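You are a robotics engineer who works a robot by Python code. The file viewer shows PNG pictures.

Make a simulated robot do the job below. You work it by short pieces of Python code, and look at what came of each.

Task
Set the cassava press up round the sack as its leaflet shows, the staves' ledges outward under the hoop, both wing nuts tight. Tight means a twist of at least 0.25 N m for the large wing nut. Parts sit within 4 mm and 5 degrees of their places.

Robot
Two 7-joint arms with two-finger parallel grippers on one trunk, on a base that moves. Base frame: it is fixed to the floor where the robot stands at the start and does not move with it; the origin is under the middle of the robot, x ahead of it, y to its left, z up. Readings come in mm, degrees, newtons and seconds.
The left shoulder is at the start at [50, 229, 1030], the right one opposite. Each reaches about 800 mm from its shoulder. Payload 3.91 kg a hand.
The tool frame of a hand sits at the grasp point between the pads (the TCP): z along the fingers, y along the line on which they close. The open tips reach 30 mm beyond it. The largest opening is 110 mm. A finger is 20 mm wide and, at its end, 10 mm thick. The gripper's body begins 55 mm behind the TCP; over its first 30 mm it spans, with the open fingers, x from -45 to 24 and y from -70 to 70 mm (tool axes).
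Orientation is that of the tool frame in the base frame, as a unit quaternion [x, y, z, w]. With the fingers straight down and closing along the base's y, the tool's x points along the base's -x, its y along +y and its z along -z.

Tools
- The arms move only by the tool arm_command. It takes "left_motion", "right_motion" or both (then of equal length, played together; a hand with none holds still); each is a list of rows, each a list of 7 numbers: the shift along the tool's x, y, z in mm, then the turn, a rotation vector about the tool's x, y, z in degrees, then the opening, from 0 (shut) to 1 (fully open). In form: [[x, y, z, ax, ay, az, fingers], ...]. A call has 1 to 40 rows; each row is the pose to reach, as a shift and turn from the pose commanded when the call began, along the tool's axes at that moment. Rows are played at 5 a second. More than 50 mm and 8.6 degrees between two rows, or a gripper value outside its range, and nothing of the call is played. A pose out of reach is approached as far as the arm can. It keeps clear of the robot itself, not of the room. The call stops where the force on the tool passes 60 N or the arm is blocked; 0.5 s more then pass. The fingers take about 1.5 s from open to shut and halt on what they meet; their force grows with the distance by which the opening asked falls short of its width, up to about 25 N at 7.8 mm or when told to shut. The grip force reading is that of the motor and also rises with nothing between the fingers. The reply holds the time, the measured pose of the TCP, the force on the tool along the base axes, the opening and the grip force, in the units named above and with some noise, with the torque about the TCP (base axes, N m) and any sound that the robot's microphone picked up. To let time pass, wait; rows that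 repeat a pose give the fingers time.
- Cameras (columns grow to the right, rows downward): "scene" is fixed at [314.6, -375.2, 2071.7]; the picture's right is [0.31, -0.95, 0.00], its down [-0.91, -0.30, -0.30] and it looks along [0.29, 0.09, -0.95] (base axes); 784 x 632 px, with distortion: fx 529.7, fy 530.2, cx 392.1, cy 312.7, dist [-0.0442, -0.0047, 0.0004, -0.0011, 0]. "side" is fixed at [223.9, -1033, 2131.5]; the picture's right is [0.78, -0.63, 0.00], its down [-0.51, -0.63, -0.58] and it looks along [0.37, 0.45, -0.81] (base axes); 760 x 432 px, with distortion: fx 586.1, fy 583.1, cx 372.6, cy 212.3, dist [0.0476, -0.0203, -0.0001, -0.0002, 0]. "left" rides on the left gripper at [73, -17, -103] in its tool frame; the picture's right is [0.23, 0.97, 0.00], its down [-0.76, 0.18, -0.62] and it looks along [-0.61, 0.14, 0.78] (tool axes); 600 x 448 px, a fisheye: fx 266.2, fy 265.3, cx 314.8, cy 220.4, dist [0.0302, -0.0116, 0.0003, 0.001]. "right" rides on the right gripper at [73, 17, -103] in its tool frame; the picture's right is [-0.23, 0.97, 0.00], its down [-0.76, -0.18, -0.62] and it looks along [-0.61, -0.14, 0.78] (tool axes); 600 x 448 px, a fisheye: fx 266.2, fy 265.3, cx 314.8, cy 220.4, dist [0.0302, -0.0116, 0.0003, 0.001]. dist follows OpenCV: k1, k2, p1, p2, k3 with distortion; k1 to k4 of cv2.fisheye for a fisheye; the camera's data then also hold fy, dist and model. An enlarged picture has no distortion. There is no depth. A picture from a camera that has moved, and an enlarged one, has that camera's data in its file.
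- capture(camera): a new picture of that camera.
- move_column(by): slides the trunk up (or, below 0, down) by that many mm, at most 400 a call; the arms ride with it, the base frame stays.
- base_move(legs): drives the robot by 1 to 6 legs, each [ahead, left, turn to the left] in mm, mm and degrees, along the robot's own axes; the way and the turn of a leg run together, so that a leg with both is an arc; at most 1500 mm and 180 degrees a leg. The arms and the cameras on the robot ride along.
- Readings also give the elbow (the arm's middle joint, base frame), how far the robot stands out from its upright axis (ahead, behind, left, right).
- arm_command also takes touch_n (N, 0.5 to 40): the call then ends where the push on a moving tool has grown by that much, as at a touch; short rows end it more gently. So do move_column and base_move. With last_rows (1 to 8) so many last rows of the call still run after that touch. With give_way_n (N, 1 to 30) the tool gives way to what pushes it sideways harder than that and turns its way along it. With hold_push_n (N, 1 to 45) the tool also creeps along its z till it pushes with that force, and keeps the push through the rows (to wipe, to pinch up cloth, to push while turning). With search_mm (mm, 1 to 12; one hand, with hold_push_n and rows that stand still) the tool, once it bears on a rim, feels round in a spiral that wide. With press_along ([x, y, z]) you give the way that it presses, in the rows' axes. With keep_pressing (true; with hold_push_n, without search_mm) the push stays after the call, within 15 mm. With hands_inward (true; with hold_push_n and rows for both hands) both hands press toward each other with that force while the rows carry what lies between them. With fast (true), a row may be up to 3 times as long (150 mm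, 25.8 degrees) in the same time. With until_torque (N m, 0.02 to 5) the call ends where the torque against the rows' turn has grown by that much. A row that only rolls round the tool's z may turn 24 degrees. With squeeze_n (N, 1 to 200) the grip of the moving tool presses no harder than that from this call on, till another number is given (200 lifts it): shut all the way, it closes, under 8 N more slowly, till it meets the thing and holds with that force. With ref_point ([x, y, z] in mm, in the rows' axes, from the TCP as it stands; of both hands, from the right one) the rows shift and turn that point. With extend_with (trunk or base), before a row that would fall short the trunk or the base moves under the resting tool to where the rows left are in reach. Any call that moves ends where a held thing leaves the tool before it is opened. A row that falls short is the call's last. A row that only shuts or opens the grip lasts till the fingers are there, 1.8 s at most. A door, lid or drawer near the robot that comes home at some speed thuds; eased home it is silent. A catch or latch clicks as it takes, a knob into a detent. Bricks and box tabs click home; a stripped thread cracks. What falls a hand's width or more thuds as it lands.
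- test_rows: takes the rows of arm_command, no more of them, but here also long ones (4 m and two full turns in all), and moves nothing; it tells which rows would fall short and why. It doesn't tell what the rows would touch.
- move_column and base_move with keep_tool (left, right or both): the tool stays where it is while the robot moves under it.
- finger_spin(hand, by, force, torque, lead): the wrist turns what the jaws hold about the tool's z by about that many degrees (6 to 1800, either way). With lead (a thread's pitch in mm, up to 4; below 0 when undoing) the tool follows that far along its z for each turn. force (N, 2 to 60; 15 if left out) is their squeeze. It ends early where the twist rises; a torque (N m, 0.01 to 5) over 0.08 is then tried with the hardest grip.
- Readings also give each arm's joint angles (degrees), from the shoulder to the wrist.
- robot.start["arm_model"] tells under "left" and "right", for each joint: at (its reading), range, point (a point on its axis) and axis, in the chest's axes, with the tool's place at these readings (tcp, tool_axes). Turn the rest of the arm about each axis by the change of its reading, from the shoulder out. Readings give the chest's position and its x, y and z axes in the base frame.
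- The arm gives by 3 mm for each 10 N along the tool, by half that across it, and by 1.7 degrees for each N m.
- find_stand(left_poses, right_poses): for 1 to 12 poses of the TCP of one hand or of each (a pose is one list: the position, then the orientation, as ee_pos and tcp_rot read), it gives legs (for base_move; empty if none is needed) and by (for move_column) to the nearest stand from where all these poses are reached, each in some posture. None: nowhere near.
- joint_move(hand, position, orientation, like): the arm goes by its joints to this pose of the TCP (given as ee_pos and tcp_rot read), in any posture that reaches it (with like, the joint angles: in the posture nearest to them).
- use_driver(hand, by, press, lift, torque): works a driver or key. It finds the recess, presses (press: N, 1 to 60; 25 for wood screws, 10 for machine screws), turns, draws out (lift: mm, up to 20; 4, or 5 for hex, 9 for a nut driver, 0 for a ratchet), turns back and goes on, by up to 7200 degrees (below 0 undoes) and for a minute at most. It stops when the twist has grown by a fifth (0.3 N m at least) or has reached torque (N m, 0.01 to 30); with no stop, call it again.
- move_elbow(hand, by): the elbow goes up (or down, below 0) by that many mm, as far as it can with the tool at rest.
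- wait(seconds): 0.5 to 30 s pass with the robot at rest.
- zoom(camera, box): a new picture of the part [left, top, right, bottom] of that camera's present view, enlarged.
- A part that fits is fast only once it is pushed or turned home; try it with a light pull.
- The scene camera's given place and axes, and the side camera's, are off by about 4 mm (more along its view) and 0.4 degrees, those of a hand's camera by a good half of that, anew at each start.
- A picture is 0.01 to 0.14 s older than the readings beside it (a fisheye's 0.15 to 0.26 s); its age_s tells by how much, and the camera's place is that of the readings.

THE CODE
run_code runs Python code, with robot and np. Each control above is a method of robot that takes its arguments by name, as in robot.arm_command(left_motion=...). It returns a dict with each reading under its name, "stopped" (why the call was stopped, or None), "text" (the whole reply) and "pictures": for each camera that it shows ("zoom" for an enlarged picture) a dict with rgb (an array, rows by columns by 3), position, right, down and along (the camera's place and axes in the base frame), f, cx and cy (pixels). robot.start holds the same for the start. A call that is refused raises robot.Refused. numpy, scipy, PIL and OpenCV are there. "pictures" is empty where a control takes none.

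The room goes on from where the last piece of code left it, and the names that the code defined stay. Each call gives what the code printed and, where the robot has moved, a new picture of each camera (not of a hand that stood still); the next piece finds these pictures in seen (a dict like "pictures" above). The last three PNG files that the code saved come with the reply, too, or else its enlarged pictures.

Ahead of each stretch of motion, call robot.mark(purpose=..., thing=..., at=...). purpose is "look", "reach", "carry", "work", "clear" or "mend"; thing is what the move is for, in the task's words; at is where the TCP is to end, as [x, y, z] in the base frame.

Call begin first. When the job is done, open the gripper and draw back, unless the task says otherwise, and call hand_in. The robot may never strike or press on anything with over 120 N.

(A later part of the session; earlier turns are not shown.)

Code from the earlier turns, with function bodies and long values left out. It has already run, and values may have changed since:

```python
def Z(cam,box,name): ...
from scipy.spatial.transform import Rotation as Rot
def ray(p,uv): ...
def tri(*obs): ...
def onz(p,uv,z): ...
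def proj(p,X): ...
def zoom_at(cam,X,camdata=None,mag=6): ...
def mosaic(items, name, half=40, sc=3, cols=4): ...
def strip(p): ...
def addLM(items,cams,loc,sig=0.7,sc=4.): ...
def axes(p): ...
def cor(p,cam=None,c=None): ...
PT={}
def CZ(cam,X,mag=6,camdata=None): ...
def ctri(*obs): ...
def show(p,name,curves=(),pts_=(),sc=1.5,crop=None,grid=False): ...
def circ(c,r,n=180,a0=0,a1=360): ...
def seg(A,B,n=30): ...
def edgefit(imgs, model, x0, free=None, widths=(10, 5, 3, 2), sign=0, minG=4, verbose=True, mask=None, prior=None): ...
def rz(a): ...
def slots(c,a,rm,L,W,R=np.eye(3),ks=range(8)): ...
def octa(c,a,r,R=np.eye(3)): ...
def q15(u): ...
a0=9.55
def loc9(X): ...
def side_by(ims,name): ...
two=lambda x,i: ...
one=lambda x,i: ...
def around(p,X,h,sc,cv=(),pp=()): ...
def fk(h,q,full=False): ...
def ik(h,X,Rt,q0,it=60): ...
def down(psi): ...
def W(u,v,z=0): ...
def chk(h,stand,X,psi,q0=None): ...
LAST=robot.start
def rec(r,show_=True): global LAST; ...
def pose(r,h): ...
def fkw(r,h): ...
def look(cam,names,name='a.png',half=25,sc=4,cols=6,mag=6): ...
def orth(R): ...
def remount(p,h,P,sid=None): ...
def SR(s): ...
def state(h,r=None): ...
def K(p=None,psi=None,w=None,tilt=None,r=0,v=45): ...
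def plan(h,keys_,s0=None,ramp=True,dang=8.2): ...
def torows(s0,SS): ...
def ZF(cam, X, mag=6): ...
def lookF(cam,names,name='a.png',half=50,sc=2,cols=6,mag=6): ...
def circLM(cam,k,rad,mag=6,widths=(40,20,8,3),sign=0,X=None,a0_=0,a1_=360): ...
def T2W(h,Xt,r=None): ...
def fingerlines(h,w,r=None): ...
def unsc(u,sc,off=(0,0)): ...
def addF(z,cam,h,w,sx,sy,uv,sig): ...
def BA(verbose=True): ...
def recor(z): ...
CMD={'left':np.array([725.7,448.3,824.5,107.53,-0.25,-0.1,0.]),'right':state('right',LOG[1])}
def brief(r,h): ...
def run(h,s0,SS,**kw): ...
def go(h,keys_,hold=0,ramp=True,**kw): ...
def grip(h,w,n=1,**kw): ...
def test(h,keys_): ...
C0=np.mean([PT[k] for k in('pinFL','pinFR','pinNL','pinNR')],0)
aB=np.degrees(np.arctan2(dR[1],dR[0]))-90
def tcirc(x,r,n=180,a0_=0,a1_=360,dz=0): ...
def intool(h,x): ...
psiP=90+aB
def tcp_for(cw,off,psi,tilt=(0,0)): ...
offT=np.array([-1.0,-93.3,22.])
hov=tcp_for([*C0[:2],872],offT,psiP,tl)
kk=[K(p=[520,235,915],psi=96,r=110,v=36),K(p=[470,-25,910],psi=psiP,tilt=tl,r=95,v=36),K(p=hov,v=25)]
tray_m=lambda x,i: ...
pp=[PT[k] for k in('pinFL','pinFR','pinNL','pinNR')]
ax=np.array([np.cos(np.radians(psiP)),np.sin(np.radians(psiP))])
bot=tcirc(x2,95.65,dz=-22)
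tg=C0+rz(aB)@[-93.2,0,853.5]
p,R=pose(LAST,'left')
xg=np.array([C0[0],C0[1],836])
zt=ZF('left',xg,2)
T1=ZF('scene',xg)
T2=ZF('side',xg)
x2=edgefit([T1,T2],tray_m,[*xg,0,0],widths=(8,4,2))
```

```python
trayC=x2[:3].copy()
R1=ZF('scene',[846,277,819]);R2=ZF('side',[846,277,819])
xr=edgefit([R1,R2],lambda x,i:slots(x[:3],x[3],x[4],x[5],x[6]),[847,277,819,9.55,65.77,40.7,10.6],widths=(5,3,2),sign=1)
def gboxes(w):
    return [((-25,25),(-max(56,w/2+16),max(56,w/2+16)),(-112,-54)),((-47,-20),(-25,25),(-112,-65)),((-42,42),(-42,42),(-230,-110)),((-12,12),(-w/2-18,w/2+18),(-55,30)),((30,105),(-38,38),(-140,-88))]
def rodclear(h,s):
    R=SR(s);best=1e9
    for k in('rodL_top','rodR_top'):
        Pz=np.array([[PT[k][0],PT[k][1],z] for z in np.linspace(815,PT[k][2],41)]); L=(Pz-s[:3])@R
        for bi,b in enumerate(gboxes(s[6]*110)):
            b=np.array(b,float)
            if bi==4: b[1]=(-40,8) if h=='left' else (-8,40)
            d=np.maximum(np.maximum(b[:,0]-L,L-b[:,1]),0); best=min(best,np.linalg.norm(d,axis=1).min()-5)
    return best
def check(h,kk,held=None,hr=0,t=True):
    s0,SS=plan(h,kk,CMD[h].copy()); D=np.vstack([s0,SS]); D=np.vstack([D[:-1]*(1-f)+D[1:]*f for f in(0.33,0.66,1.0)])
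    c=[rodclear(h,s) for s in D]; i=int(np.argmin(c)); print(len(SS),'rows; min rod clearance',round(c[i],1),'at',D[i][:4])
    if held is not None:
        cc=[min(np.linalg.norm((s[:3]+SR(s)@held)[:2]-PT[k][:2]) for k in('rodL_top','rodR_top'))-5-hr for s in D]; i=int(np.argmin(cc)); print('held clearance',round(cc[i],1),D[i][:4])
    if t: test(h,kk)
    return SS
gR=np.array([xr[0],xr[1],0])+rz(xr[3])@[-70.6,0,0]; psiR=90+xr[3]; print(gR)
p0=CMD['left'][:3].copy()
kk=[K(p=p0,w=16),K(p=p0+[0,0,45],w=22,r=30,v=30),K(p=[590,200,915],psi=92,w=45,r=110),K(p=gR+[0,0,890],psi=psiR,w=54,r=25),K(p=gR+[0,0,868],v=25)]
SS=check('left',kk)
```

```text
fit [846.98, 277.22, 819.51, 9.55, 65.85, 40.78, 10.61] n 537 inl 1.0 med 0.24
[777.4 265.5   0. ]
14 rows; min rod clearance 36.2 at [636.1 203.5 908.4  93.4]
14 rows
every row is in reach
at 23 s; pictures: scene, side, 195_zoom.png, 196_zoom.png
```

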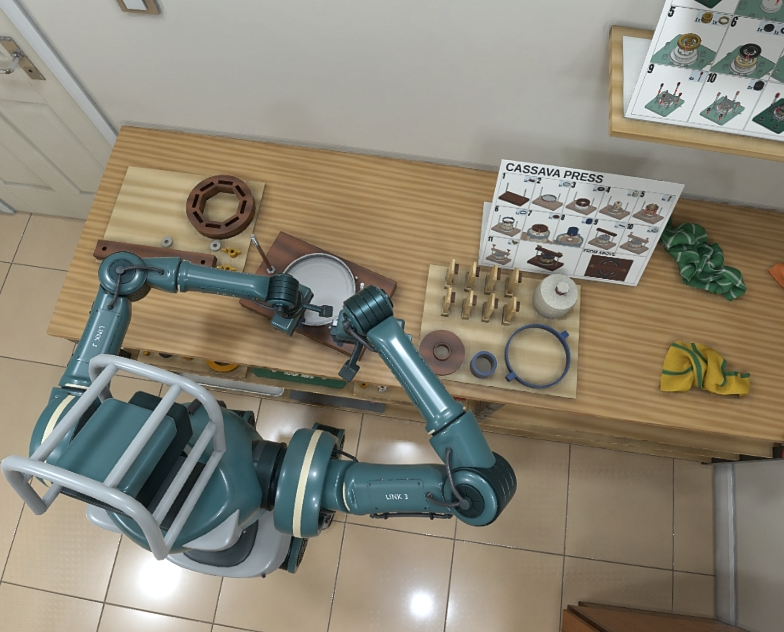

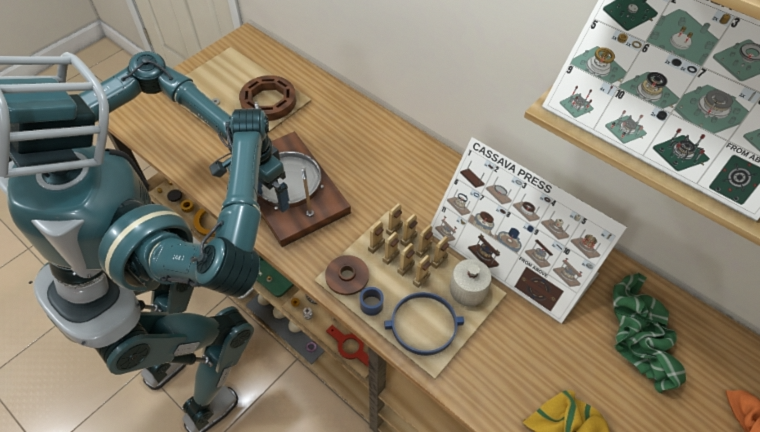

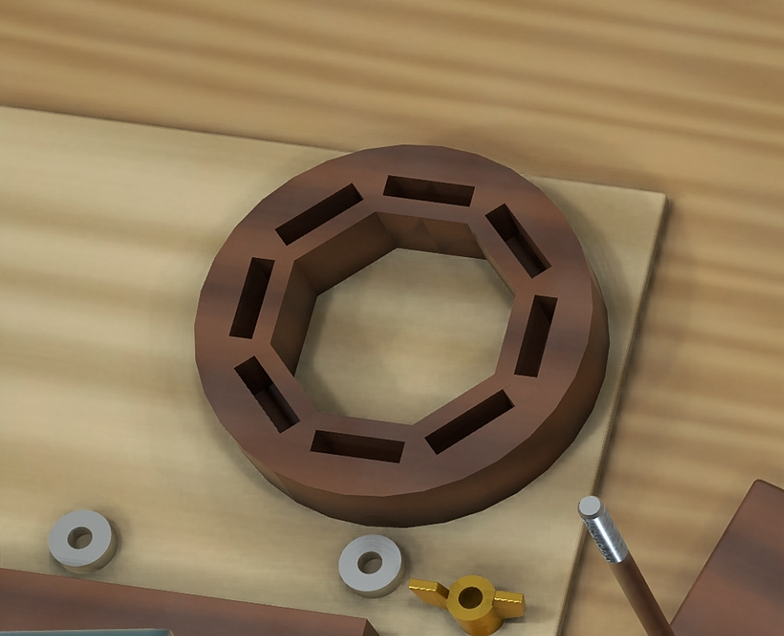

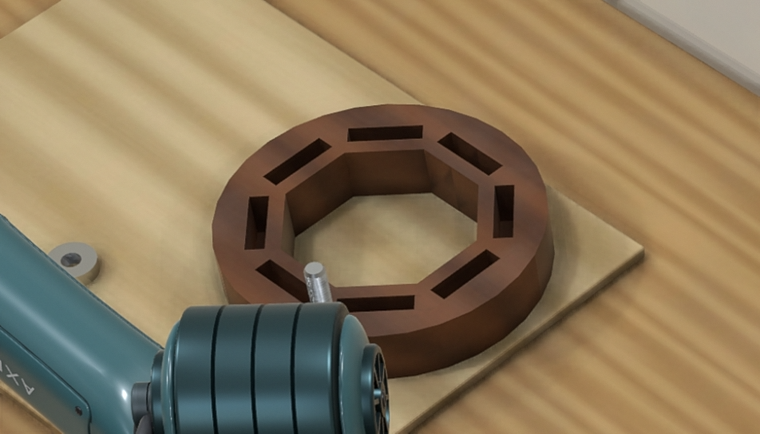

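```python
robot.mark(purpose='clear',thing='tray',at=(p0+[0,0,45]).tolist())
r=grip('left',16)
robot.mark(purpose='reach',thing='ring',at=(gR+[0,0,835.5]).tolist())
kk=[K(p=p0+[0,0,45],w=22,r=30,v=30),K(p=[590,200,915],psi=92,w=45,r=110),K(p=gR+[0,0,890],psi=psiR,w=54,r=25),K(p=gR+[0,0,858],v=25,r=5),K(p=gR+[0,0,835.5],v=14)]
r=go('left',kk)
```

```text
t=23.7 left pos [602.5 -49.4 858.6] psi 82.62 tilt [0.14, -0.33] err [0.2, 0.0, 0.1, 0.0, 0.0, 0.0] w 15.8 gf 0.0 F [0.6, -0.3, 0.1] T [-0.02, -0.03, 0.01] q [93.7, 1.3, -105.2, 87.2, -85.7, 75.1, -20.7] cz 1107.3
t=27.1 left pos [776.6 266.2 831.9] psi 99.49 tilt [-0.17, 0.15] err [-0.8, 0.7, -3.6, -0.1, -0.2, 0.1] w 54.0 gf 0.1 F [-0.1, -0.1, -0.9] T [-0.01, -0.01, 0.0] q [86.5, 19.6, -103.4, 43.3, -81.3, 77.6, -65.6] cz 1106.1
at 27 s; pictures: scene, left, side
```

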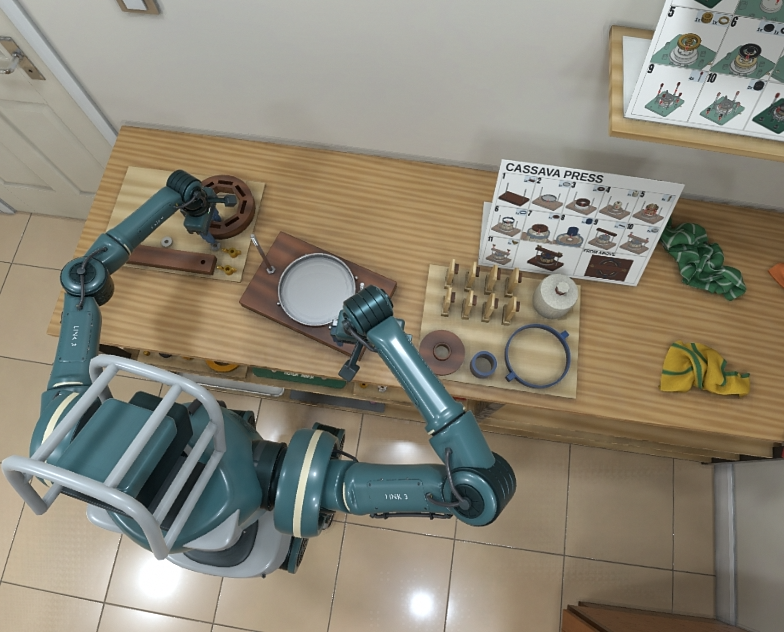

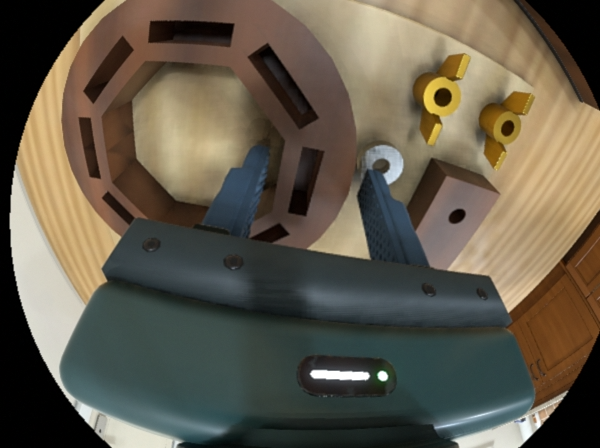

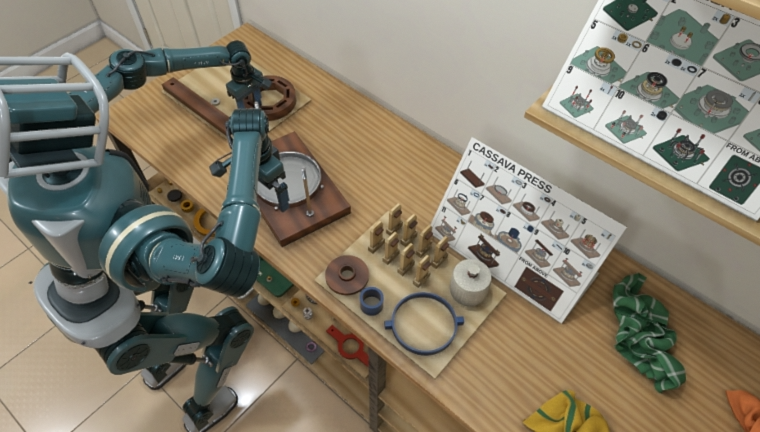

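```python
s0=CMD['left'].copy(); s1=s0.copy(); s1[2]+=3.2; s1[0]+=0.5; s1[6]=46/110; s2=s1.copy(); s2[6]=0
r=run('left',s0,np.array([s1,s2,s2]))
pg=pose(LAST,'left')
pR=C0+rz(aB)@[-70.6,0.8,0]
robot.mark(purpose='carry',thing='ring',at=(pR+[0,0,866]).tolist())
r=go('left',[K(p=CMD['left'][:3]+[0,0,25],v=15,r=10),K(p=CMD['left'][:3]+[-15,8,75],v=35)],hold=2)
def ring_m(x,i=0):
    R=Rot.from_rotvec(np.radians([x[3],x[4],0])).as_matrix()
    return slots(x[:3],x[5],65.85,40.78,10.61,R)
p,R=pose(LAST,'left'); xg=p+rz(psiR-90)@[70.6,0,-17]
zt=ZF('left',xg,2.2);T1=ZF('scene',xg);T2=ZF('side',xg)
x2=edgefit([zt,T1,T2],ring_m,[*xg,0,1,9.55],widths=(10,6,4,2),sign=1); print(intool('left',x2))
side_by([show(zt,None,ring_m(x2),sc=1.2),show(T1,None,ring_m(x2),sc=1.2)],'a.png')
```

```text
t=28.0 left pos [777.2 266.6 835.8] psi 99.41 tilt [-0.17, 0.15] err [-0.7, 1.1, -2.9, -0.1, -0.2, 0.1] w 37.6 gf 25.1 F [0.0, -0.1, 0.6] T [0.03, 0.03, 0.02] q [86.8, 19.8, -103.4, 43.7, -81.3, 77.9, -65.5] cz 1106.1
t=29.5 left pos [763.4 274.4 910.5] psi 99.66 tilt [-0.36, 0.46] err [0.5, 0.9, -3.2, 0.1, -0.4, 0.5] w 37.6 gf 24.7 F [-0.2, -1.4, -2.9] T [0.0, 0.24, 0.03] q [94.8, 25.3, -103.1, 53.3, -79.5, 84.1, -61.9] cz 1109.5
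fit [832.59, 285.33, 893.88, 0.1, 0.34, 9.51] n 569 inl 0.84 med 0.33
(array([  0.8, -70.2,  16. ]), array([0.4, 0.2]))
at 30 s; pictures: scene, left, side, a.png
```

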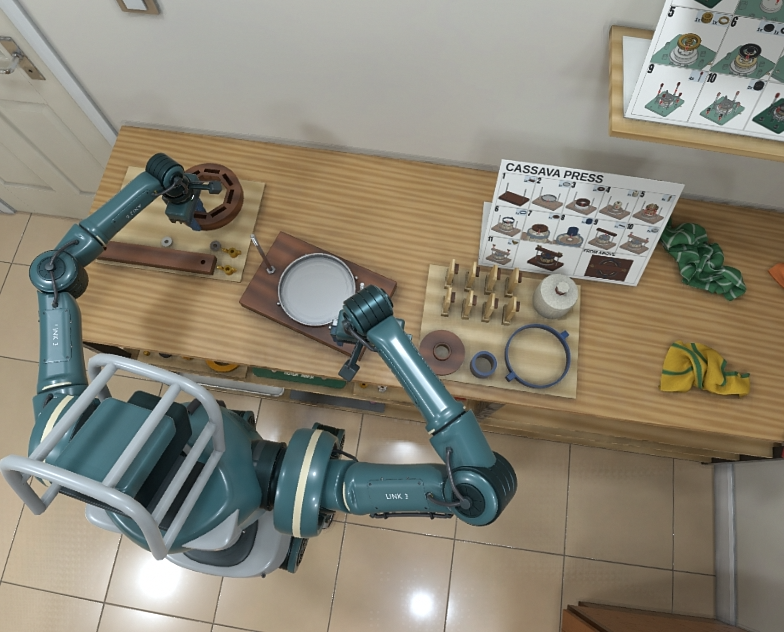

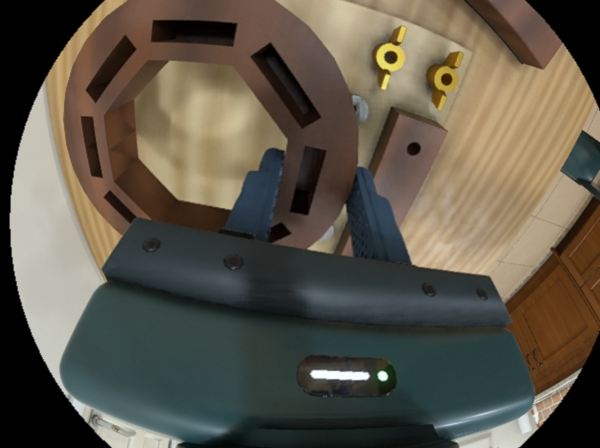

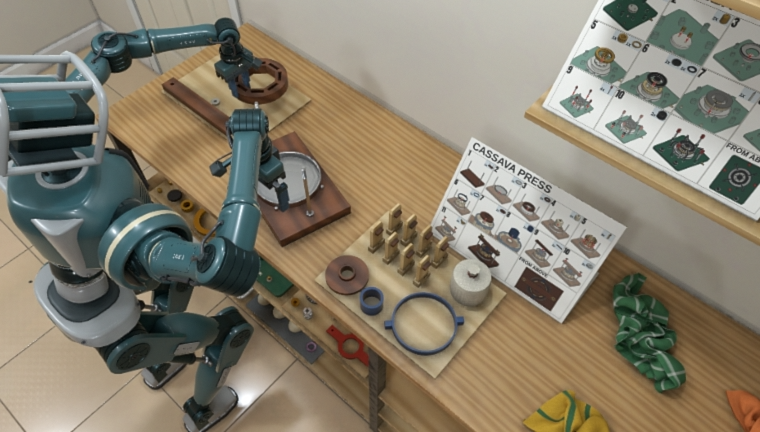

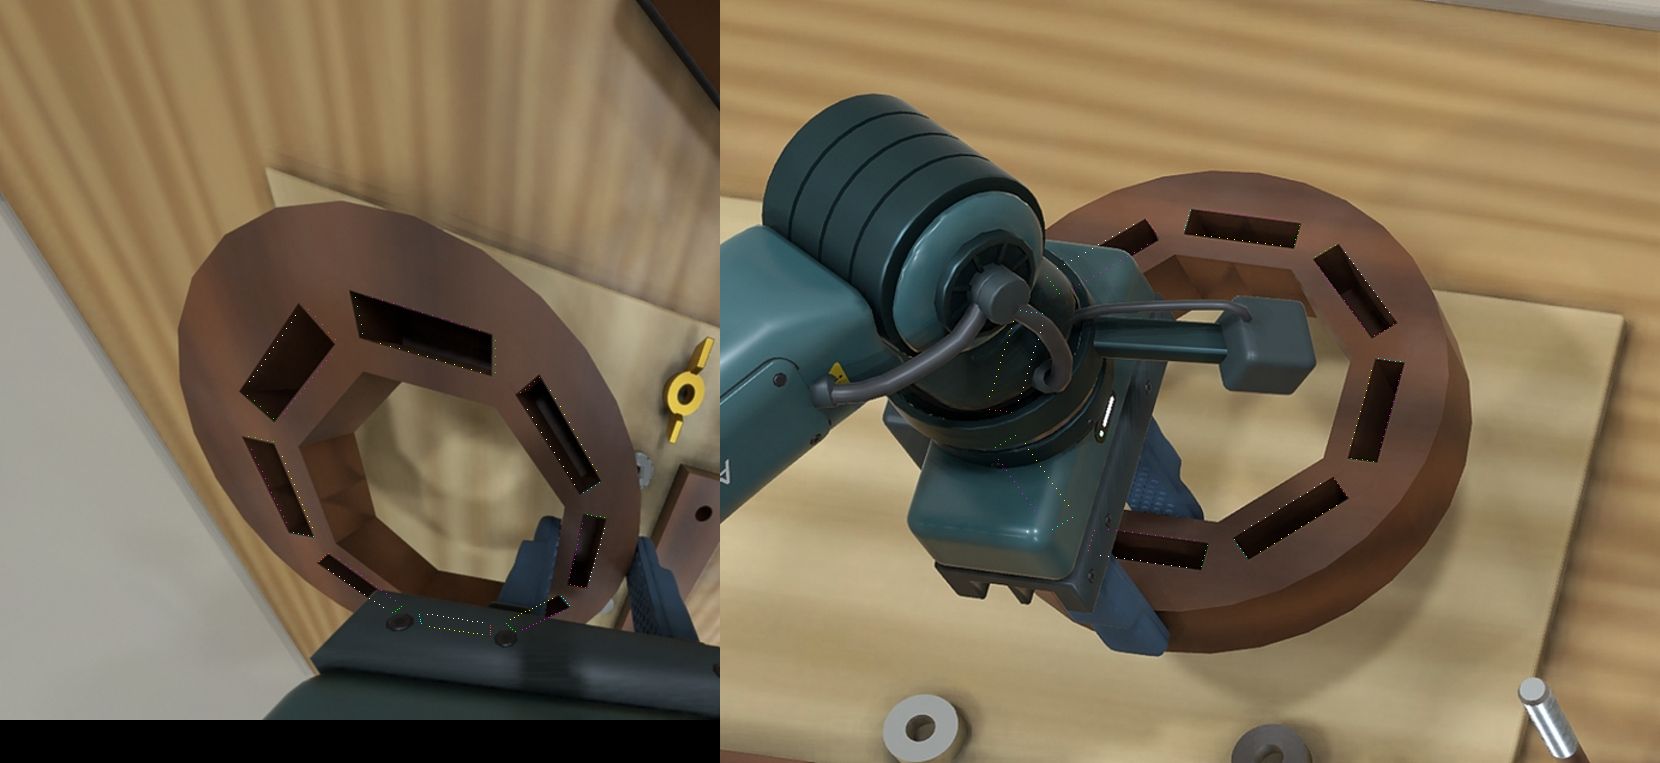

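```python
CMD['left'][2]-=2.0
offR=np.array([0.8,-70.2,16.])
ringT=trayC*0.6+C0*0.4
hov=tcp_for([ringT[0],ringT[1],880],offR,90+aB+0.1)
kk=[K(p=[545,215,915],psi=93,r=110,v=42),K(p=[500,-25,912],psi=90+aB+0.1,r=90,v=42),K(p=hov,v=28)]
SS=check('left',kk,held=offR,hr=90,t=False)
r=go('left',kk,hold=2)
p,R=pose(LAST,'left'); xg=p+R@offR
zt=ZF('left',xg,2.2);T1=ZF('scene',xg);T2=ZF('side',xg)
x2=edgefit([zt,T1,T2],ring_m,[*xg,0,0.5,aB],widths=(10,6,4,2),sign=1); print(intool('left',x2), x2[:2]-ringT[:2], x2[5]-aB)
side_by([show(zt,None,ring_m(x2),sc=1.2),show(T1,None,ring_m(x2)+[circ(trayC,95.65)],sc=1.2)],'a.png')
```

```text
16 rows; min rod clearance 38.3 at [626.3 -49.8 896.   82.8]
held clearance 26.5 [523.   97.5 913.5  88. ]
t=33.2 left pos [626.5 -48.7 894.4] psi 82.87 tilt [0.01, 0.16] err [0.2, 1.1, -1.6, 0.1, 0.0, 0.2] w 37.6 gf 25.0 F [0.6, -0.4, -3.1] T [0.03, 0.2, 0.03] q [96.6, 0.6, -101.7, 81.7, -81.5, 79.6, -25.7] cz 1104.3
fit [697.18, -58.44, 878.35, 0.42, 0.1, -7.1] n 578 inl 0.94 med 0.29
(array([  0.9, -71.4,  15.9]), array([0.4, 0. ])) [1.3 1. ] 0.22178117575749834
at 33 s; pictures: scene, left, side, a.png
```

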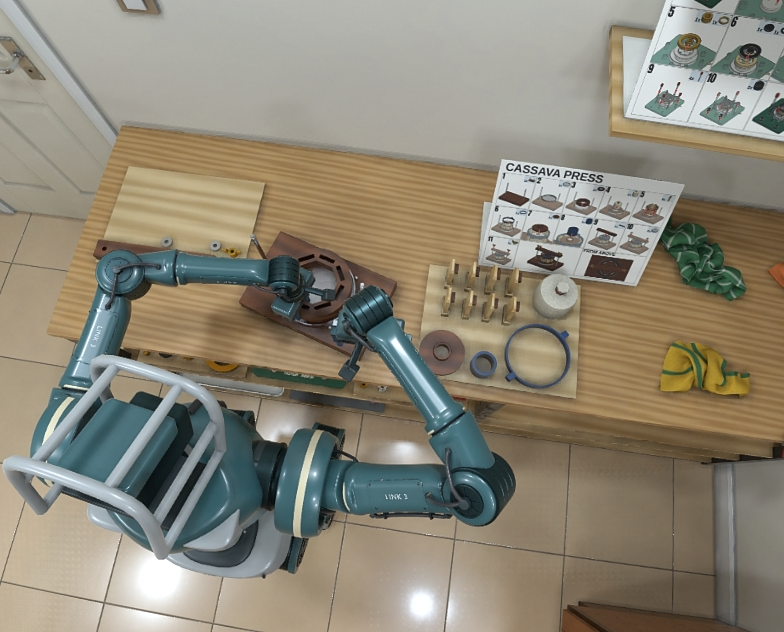

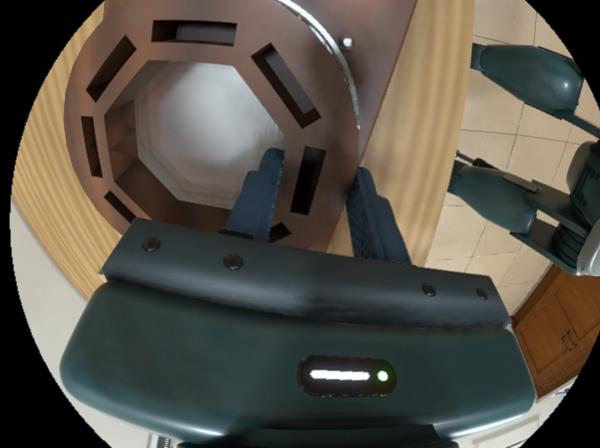

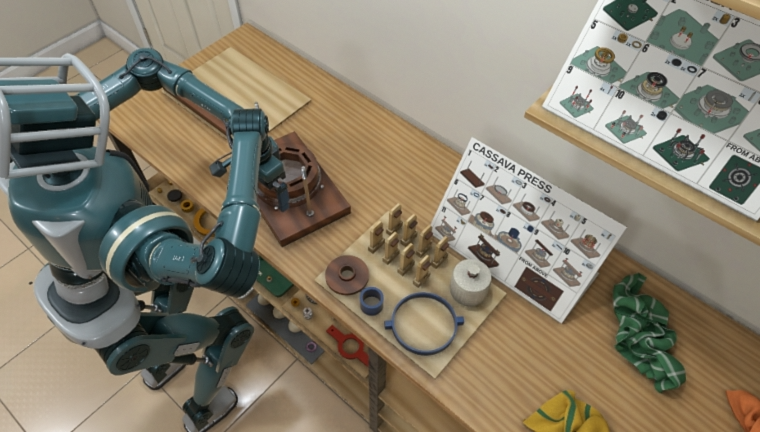

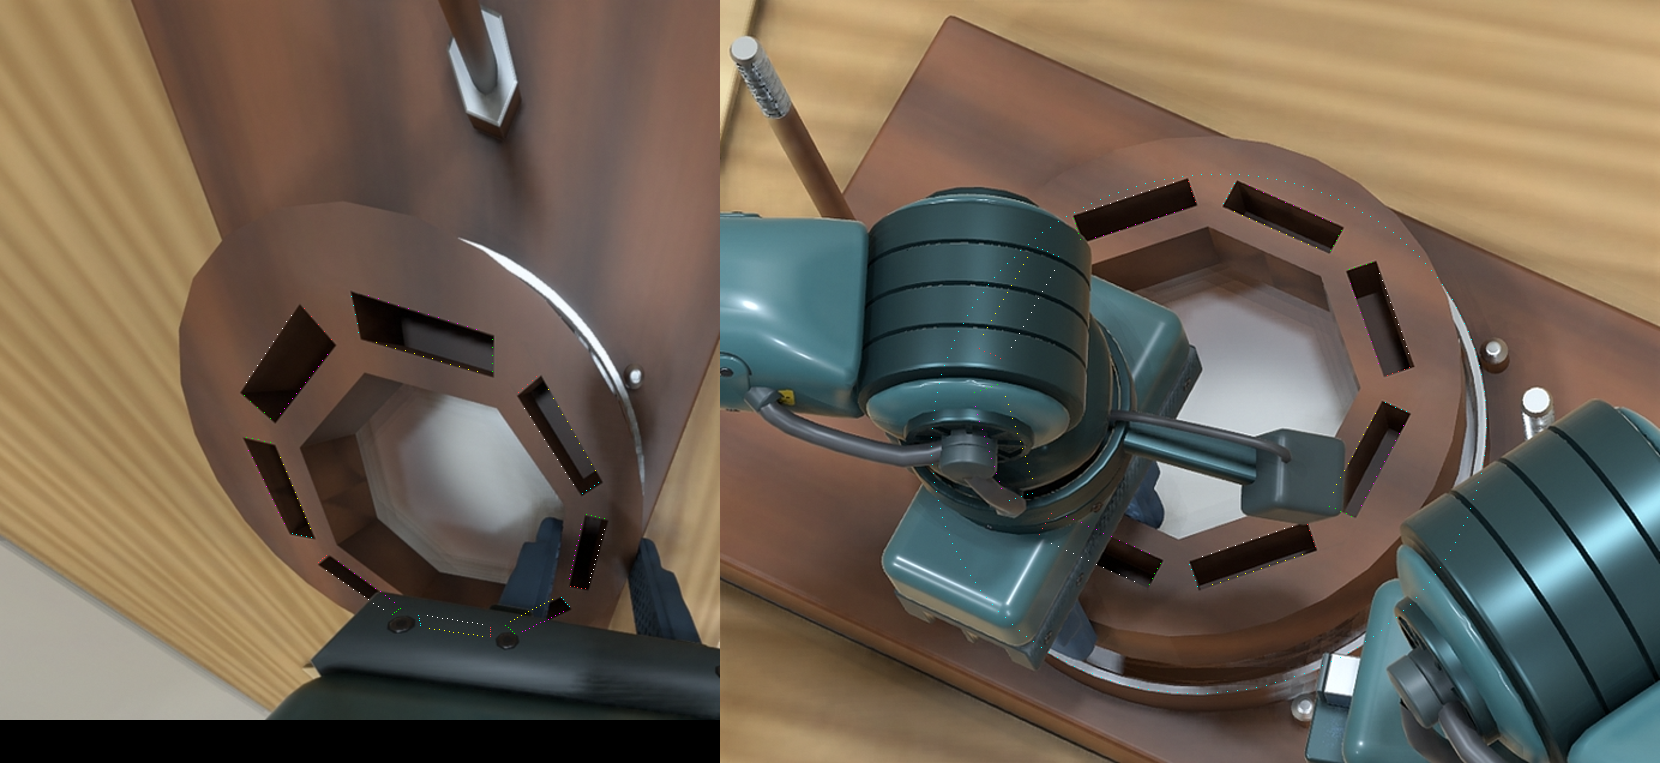

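```python
p0=CMD['left'][:3].copy()
r=go('left',[K(p=p0+[-1.0,-0.9,-7],psi=CMD['left'][3]-0.2,v=5),K(p=p0+[-1.0,-0.9,-31],v=4.5)],ramp=False,touch_n=7)
p,R=pose(LAST,'left'); xg=p+R@offR
zt=ZF('left',xg,2.2);T1=ZF('scene',xg);T2=ZF('side',xg)
x2=edgefit([zt,T1,T2],ring_m,[*xg,0,0,aB],widths=(6,4,2),sign=1); print(intool('left',x2), x2[:2]-C0[:2], x2[5]-aB)
side_by([show(T2,None,ring_m(x2),sc=1.2),show(T1,None,ring_m(x2)+[circ(trayC,95.65)],sc=1.2)],'a.png')
```

```text
t=35.0 left pos [624.3 -49.9 867.3] psi 82.87 tilt [0.1, 0.24] err [-1.0, 0.8, 2.3, 0.3, 0.1, 0.2] w 37.6 gf 24.5 F [-0.2, 1.3, 3.0] T [0.08, 0.29, 0.01] q [94.0, 0.0, -103.7, 81.3, -83.7, 77.2, -25.4] cz 1104.4
fit [695.47, -59.38, 851.13, 0.56, 0.44, -6.99] n 559 inl 0.86 med 0.33
(array([  0.6, -71.9,  15.9]), array([ 0.4, -0.3])) [-0.3  0.8] 0.33364238151345127
at 35 s; pictures: scene, left, side, a.png
```

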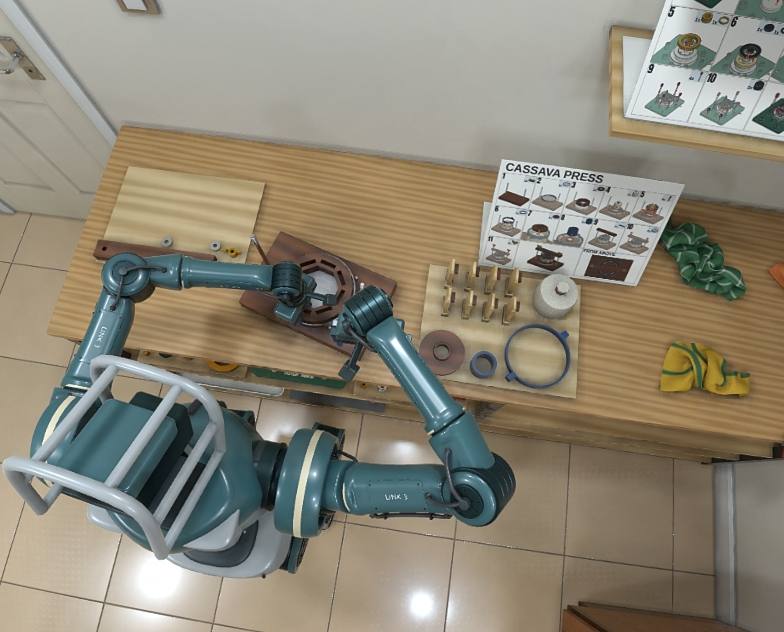

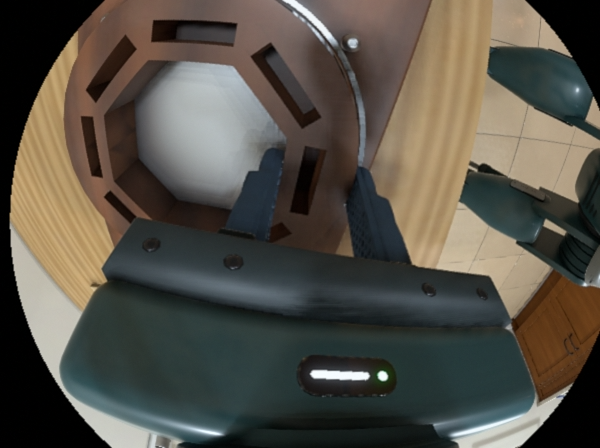

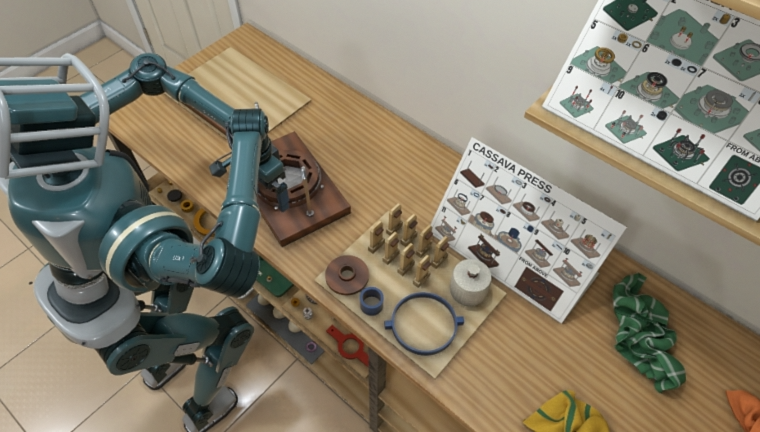

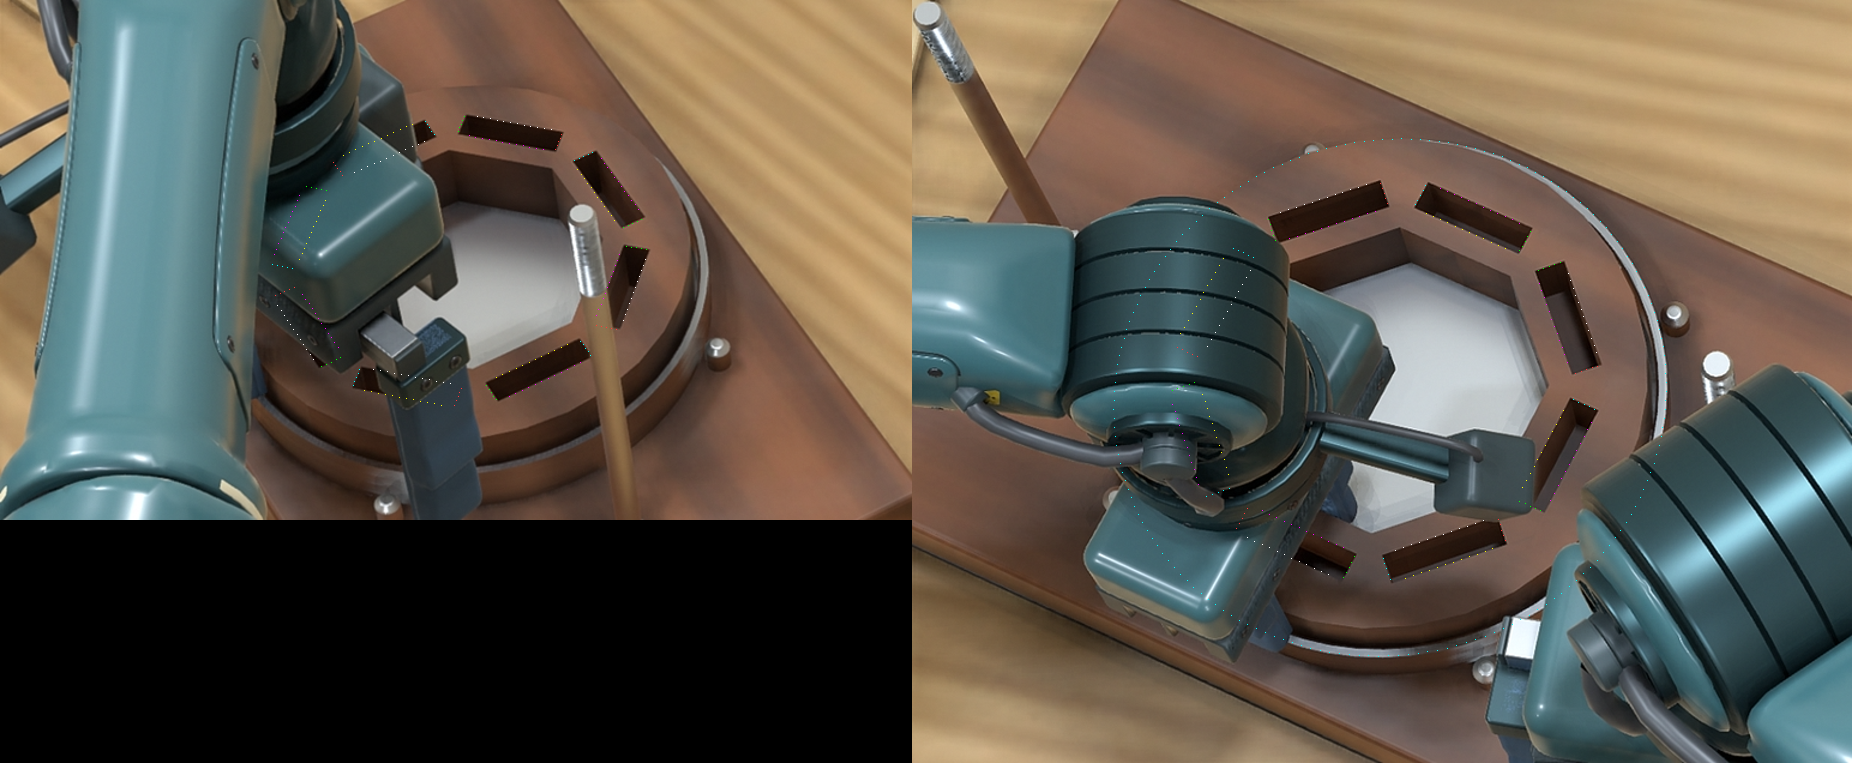

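```python
park=np.array([570,330,950.])
robot.mark(purpose='clear',thing='ring',at=park.tolist())
r=grip('left',52)
p0=CMD['left'][:3].copy()
kk=[K(p=p0+[0,0,55],r=35,v=30),K(p=[565,100,945],r=80),K(p=park,psi=95,w=62)]
SS=check('left',kk,t=False)
r=go('left',kk)
errL=state('left')-CMD['left']
robot.mark(purpose='reach',thing='sack',at=[855,-626,903])
r=rec(robot.base_move(legs=[[-3,-122,0]]))
```

```text
t=36.0 left pos [624.  -50.  867.4] psi 82.87 tilt [0.1, 0.24] err [-1.3, 0.7, 2.4, 0.3, 0.1, 0.2] w 51.7 gf 0.1 F [0.5, -0.2, -0.3] T [-0.02, 0.02, 0.02] q [94.0, 0.1, -103.6, 81.4, -83.7, 77.3, -25.3] cz 1104.3
12 rows; min rod clearance 38.4 at [625.3 -50.7 870.3  82.6]
t=38.8 left pos [568.5 330.2 949.7] psi 94.78 tilt [-0.1, 0.4] err [-1.5, 0.2, -0.3, -0.2, -0.1, 0.4] w 61.7 gf 0.1 F [0.4, -0.3, -0.4] T [0.01, -0.01, 0.01] q [107.4, 64.3, -104.6, 108.4, -82.3, 89.0, -50.5] cz 1102.1
time: 40.6
left_ee_pos: [583.7, 208.2, 949.4]
left_tcp_rot: [0.736, -0.677, -0.002, 0.001]
left_force: [0.4, 0.0, -0.8]
left_ft_torque: [0.0, 0.02, -0.03]
left_width: 61.7
left_grasp_force: 0.0
left_joint angles: [107.4, 64.2, -104.6, 108.4, -82.3, 89.1, -50.3]
left_elbow: [329.4, 362.7, 1141.9]
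right_ee_pos: [551.9, -388.3, 1129.1]
right_tcp_rot: [-0.072, 0.997, 0.0, 0.0]
right_force: [0.3, 0.6, 0.8]
right_ft_torque: [-0.03, -0.04, 0.01]
right_width: 110.0
right_grasp_force: 0.1
right_joint angles: [-6.4, 124.9, 36.2, 119.6, -46.4, 93.3, -135.5]
right_elbow: [360.3, -617.0, 1289.6]
trunk travel left (down, up): [-323.0, 180.0]
robot x, y, heading: [204.5, -155.0, 8.4]
stands out: [486.0, 295.0, 567.0, 550.0]
chest position: [204.6, -159.8, 1102.1]
chest axes: [[0.9895, 0.1443, 0.0002], [-0.1443, 0.9895, -0.0006], [-0.0003, 0.0005, 1.0]]
stops so far: 1
at 41 s; pictures: scene, right, left, side
```

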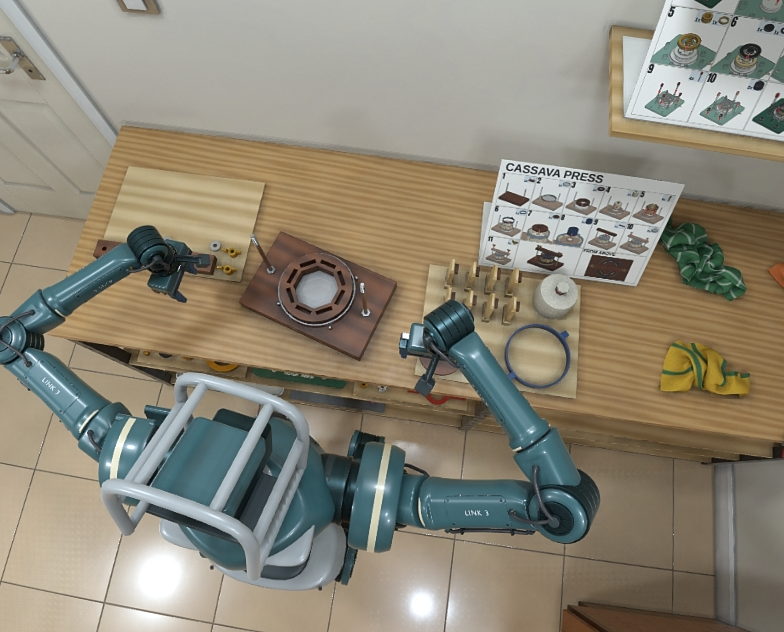

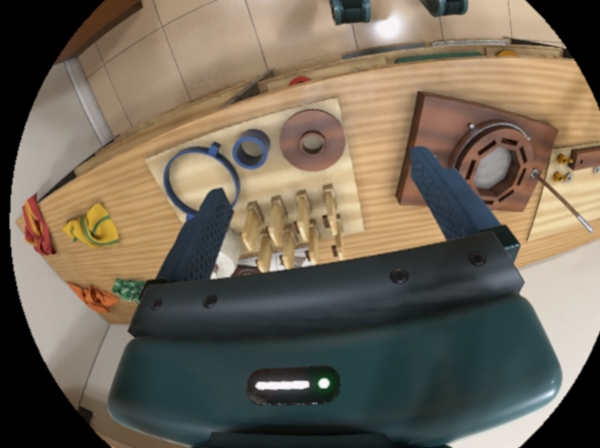

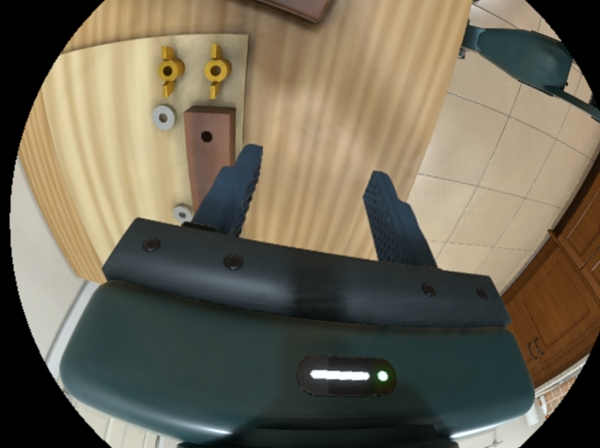

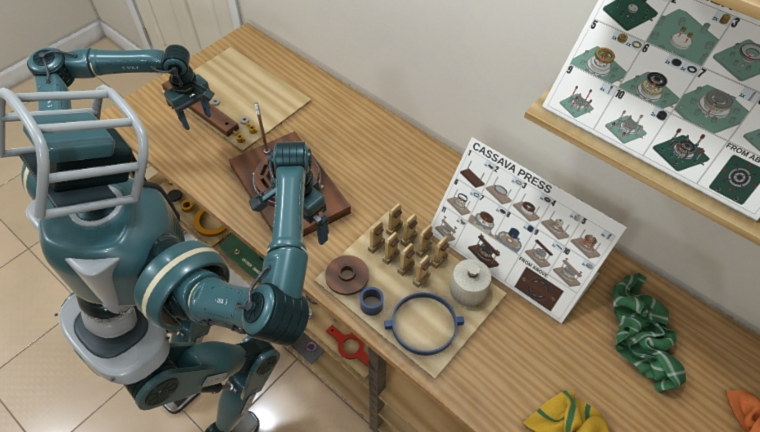

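```python
CMD['left']=state('left')-errL; CMD['left'][4:6]=0
CMD['right']=state('right'); CMD['right'][4:6]=0
xg=np.array([695.5,-59.4,850.5])
zt=ZF('right',xg,5);T1=ZF('scene',xg);T2=ZF('side',xg)
ringP=edgefit([T1,T2],ring_m,[*xg,0,0,-7],free=[0,1,2,5],widths=(6,4,2),sign=1)
xx=edgefit([zt],ring_m,ringP,free=[0,1,5],widths=(6,4,2),sign=1)
side_by([show(zt,None,ring_m(ringP),sc=1.2),show(T1,None,ring_m(ringP),sc=1.2)],'a.png')
K1=ZF('scene',[861,-629,860]);K2=ZF('side',[861,-629,860])
xk=edgefit([K1,K2],one,[861.5,-629.8,868.7,45.8],widths=(8,5,3,2))
SD=np.array([15.3,3.3,19.8,4.8,9.,11.5,14.8,16.,25.,104.])
def stave_lines(X,psi,tilt=(0,0),d=None,which='top'):
    # X: top centre; psi: heading of the ledge side
    a1,b1,a2,b2,h1,lw,lo,lt,lb,H=SD if d is None else d
    R=Rot.from_rotvec(np.radians([tilt[0],tilt[1],0])).as_matrix()@rz(psi-90)
    E=[]
    def e(A,B,n=12):
        A=np.array(A,float);B=np.array(B,float);E.append(seg(A+(B-A)*.1,B-(B-A)*.1,n)@R.T+X)
    e((-a1,b1,0),(a1,b1,0));e((-a1,-b1,0),(a1,-b1,0));e((a1,-b1,0),(a1,b1,0),4);e((-a1,-b1,0),(-a1,b1,0),4)
    e((-lw,lo,-lt),(lw,lo,-lt));e((lw,b2,-lt),(lw,lo,-lt),6)
    if which in('side','all'): e((-lw,b2,-lt),(-lw,lo,-lt),6);e((-lw,lo,-lb),(lw,lo,-lb));e((-lw,b2,-lt),(lw,b2,-lt));e((lw,b2,-lb),(lw,lo,-lb),6)
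    else: e((-lw,b2,-lt),(-lw,lo,-lt),6)
    e((a2,-b2,-h1),(a2,b2,-h1),5);e((a2,-b2,-h1),(a2,-b2,-80),16);e((a2,b2,-h1-18),(a2,b2,-80),16)
    if which=='scene': e((-a2,-b2,-h1),(-a2,-b2,-80),12)
    return E
S1=ZF('scene',[800,-455,840]);S2=ZF('side',[800,-455,850]);S3=ZF('right',[800,-455,860],4.5)
ST0=[W(691.8+72*j,-498.6-42*i,890.7) for j in range(2) for i in range(4)]
cv=lambda w:[c for X in ST0 for c in stave_lines(X,a0-90,which=w)]
show(S1,'b.png',cv('scene'),sc=2,crop=(80,40,680,520));side_by([show(S2,None,cv('side'),sc=1.8,crop=(130,0,700,434)),show(S3,None,cv('top'),sc=1.4)],'c.png')
```

```text
fit [695.19, -59.49, 850.94, 0.0, 0.0, -7.06] n 375 inl 0.96 med 0.23
fit [695.25, -56.87, 850.94, 0.0, 0.0, -7.06] n 235 inl 0.99 med 0.24
fit [861.03, -630.57, 869.06, 45.87] n 359 inl 0.99 med 0.25
at 41 s; pictures: a.png, b.png, c.png
```

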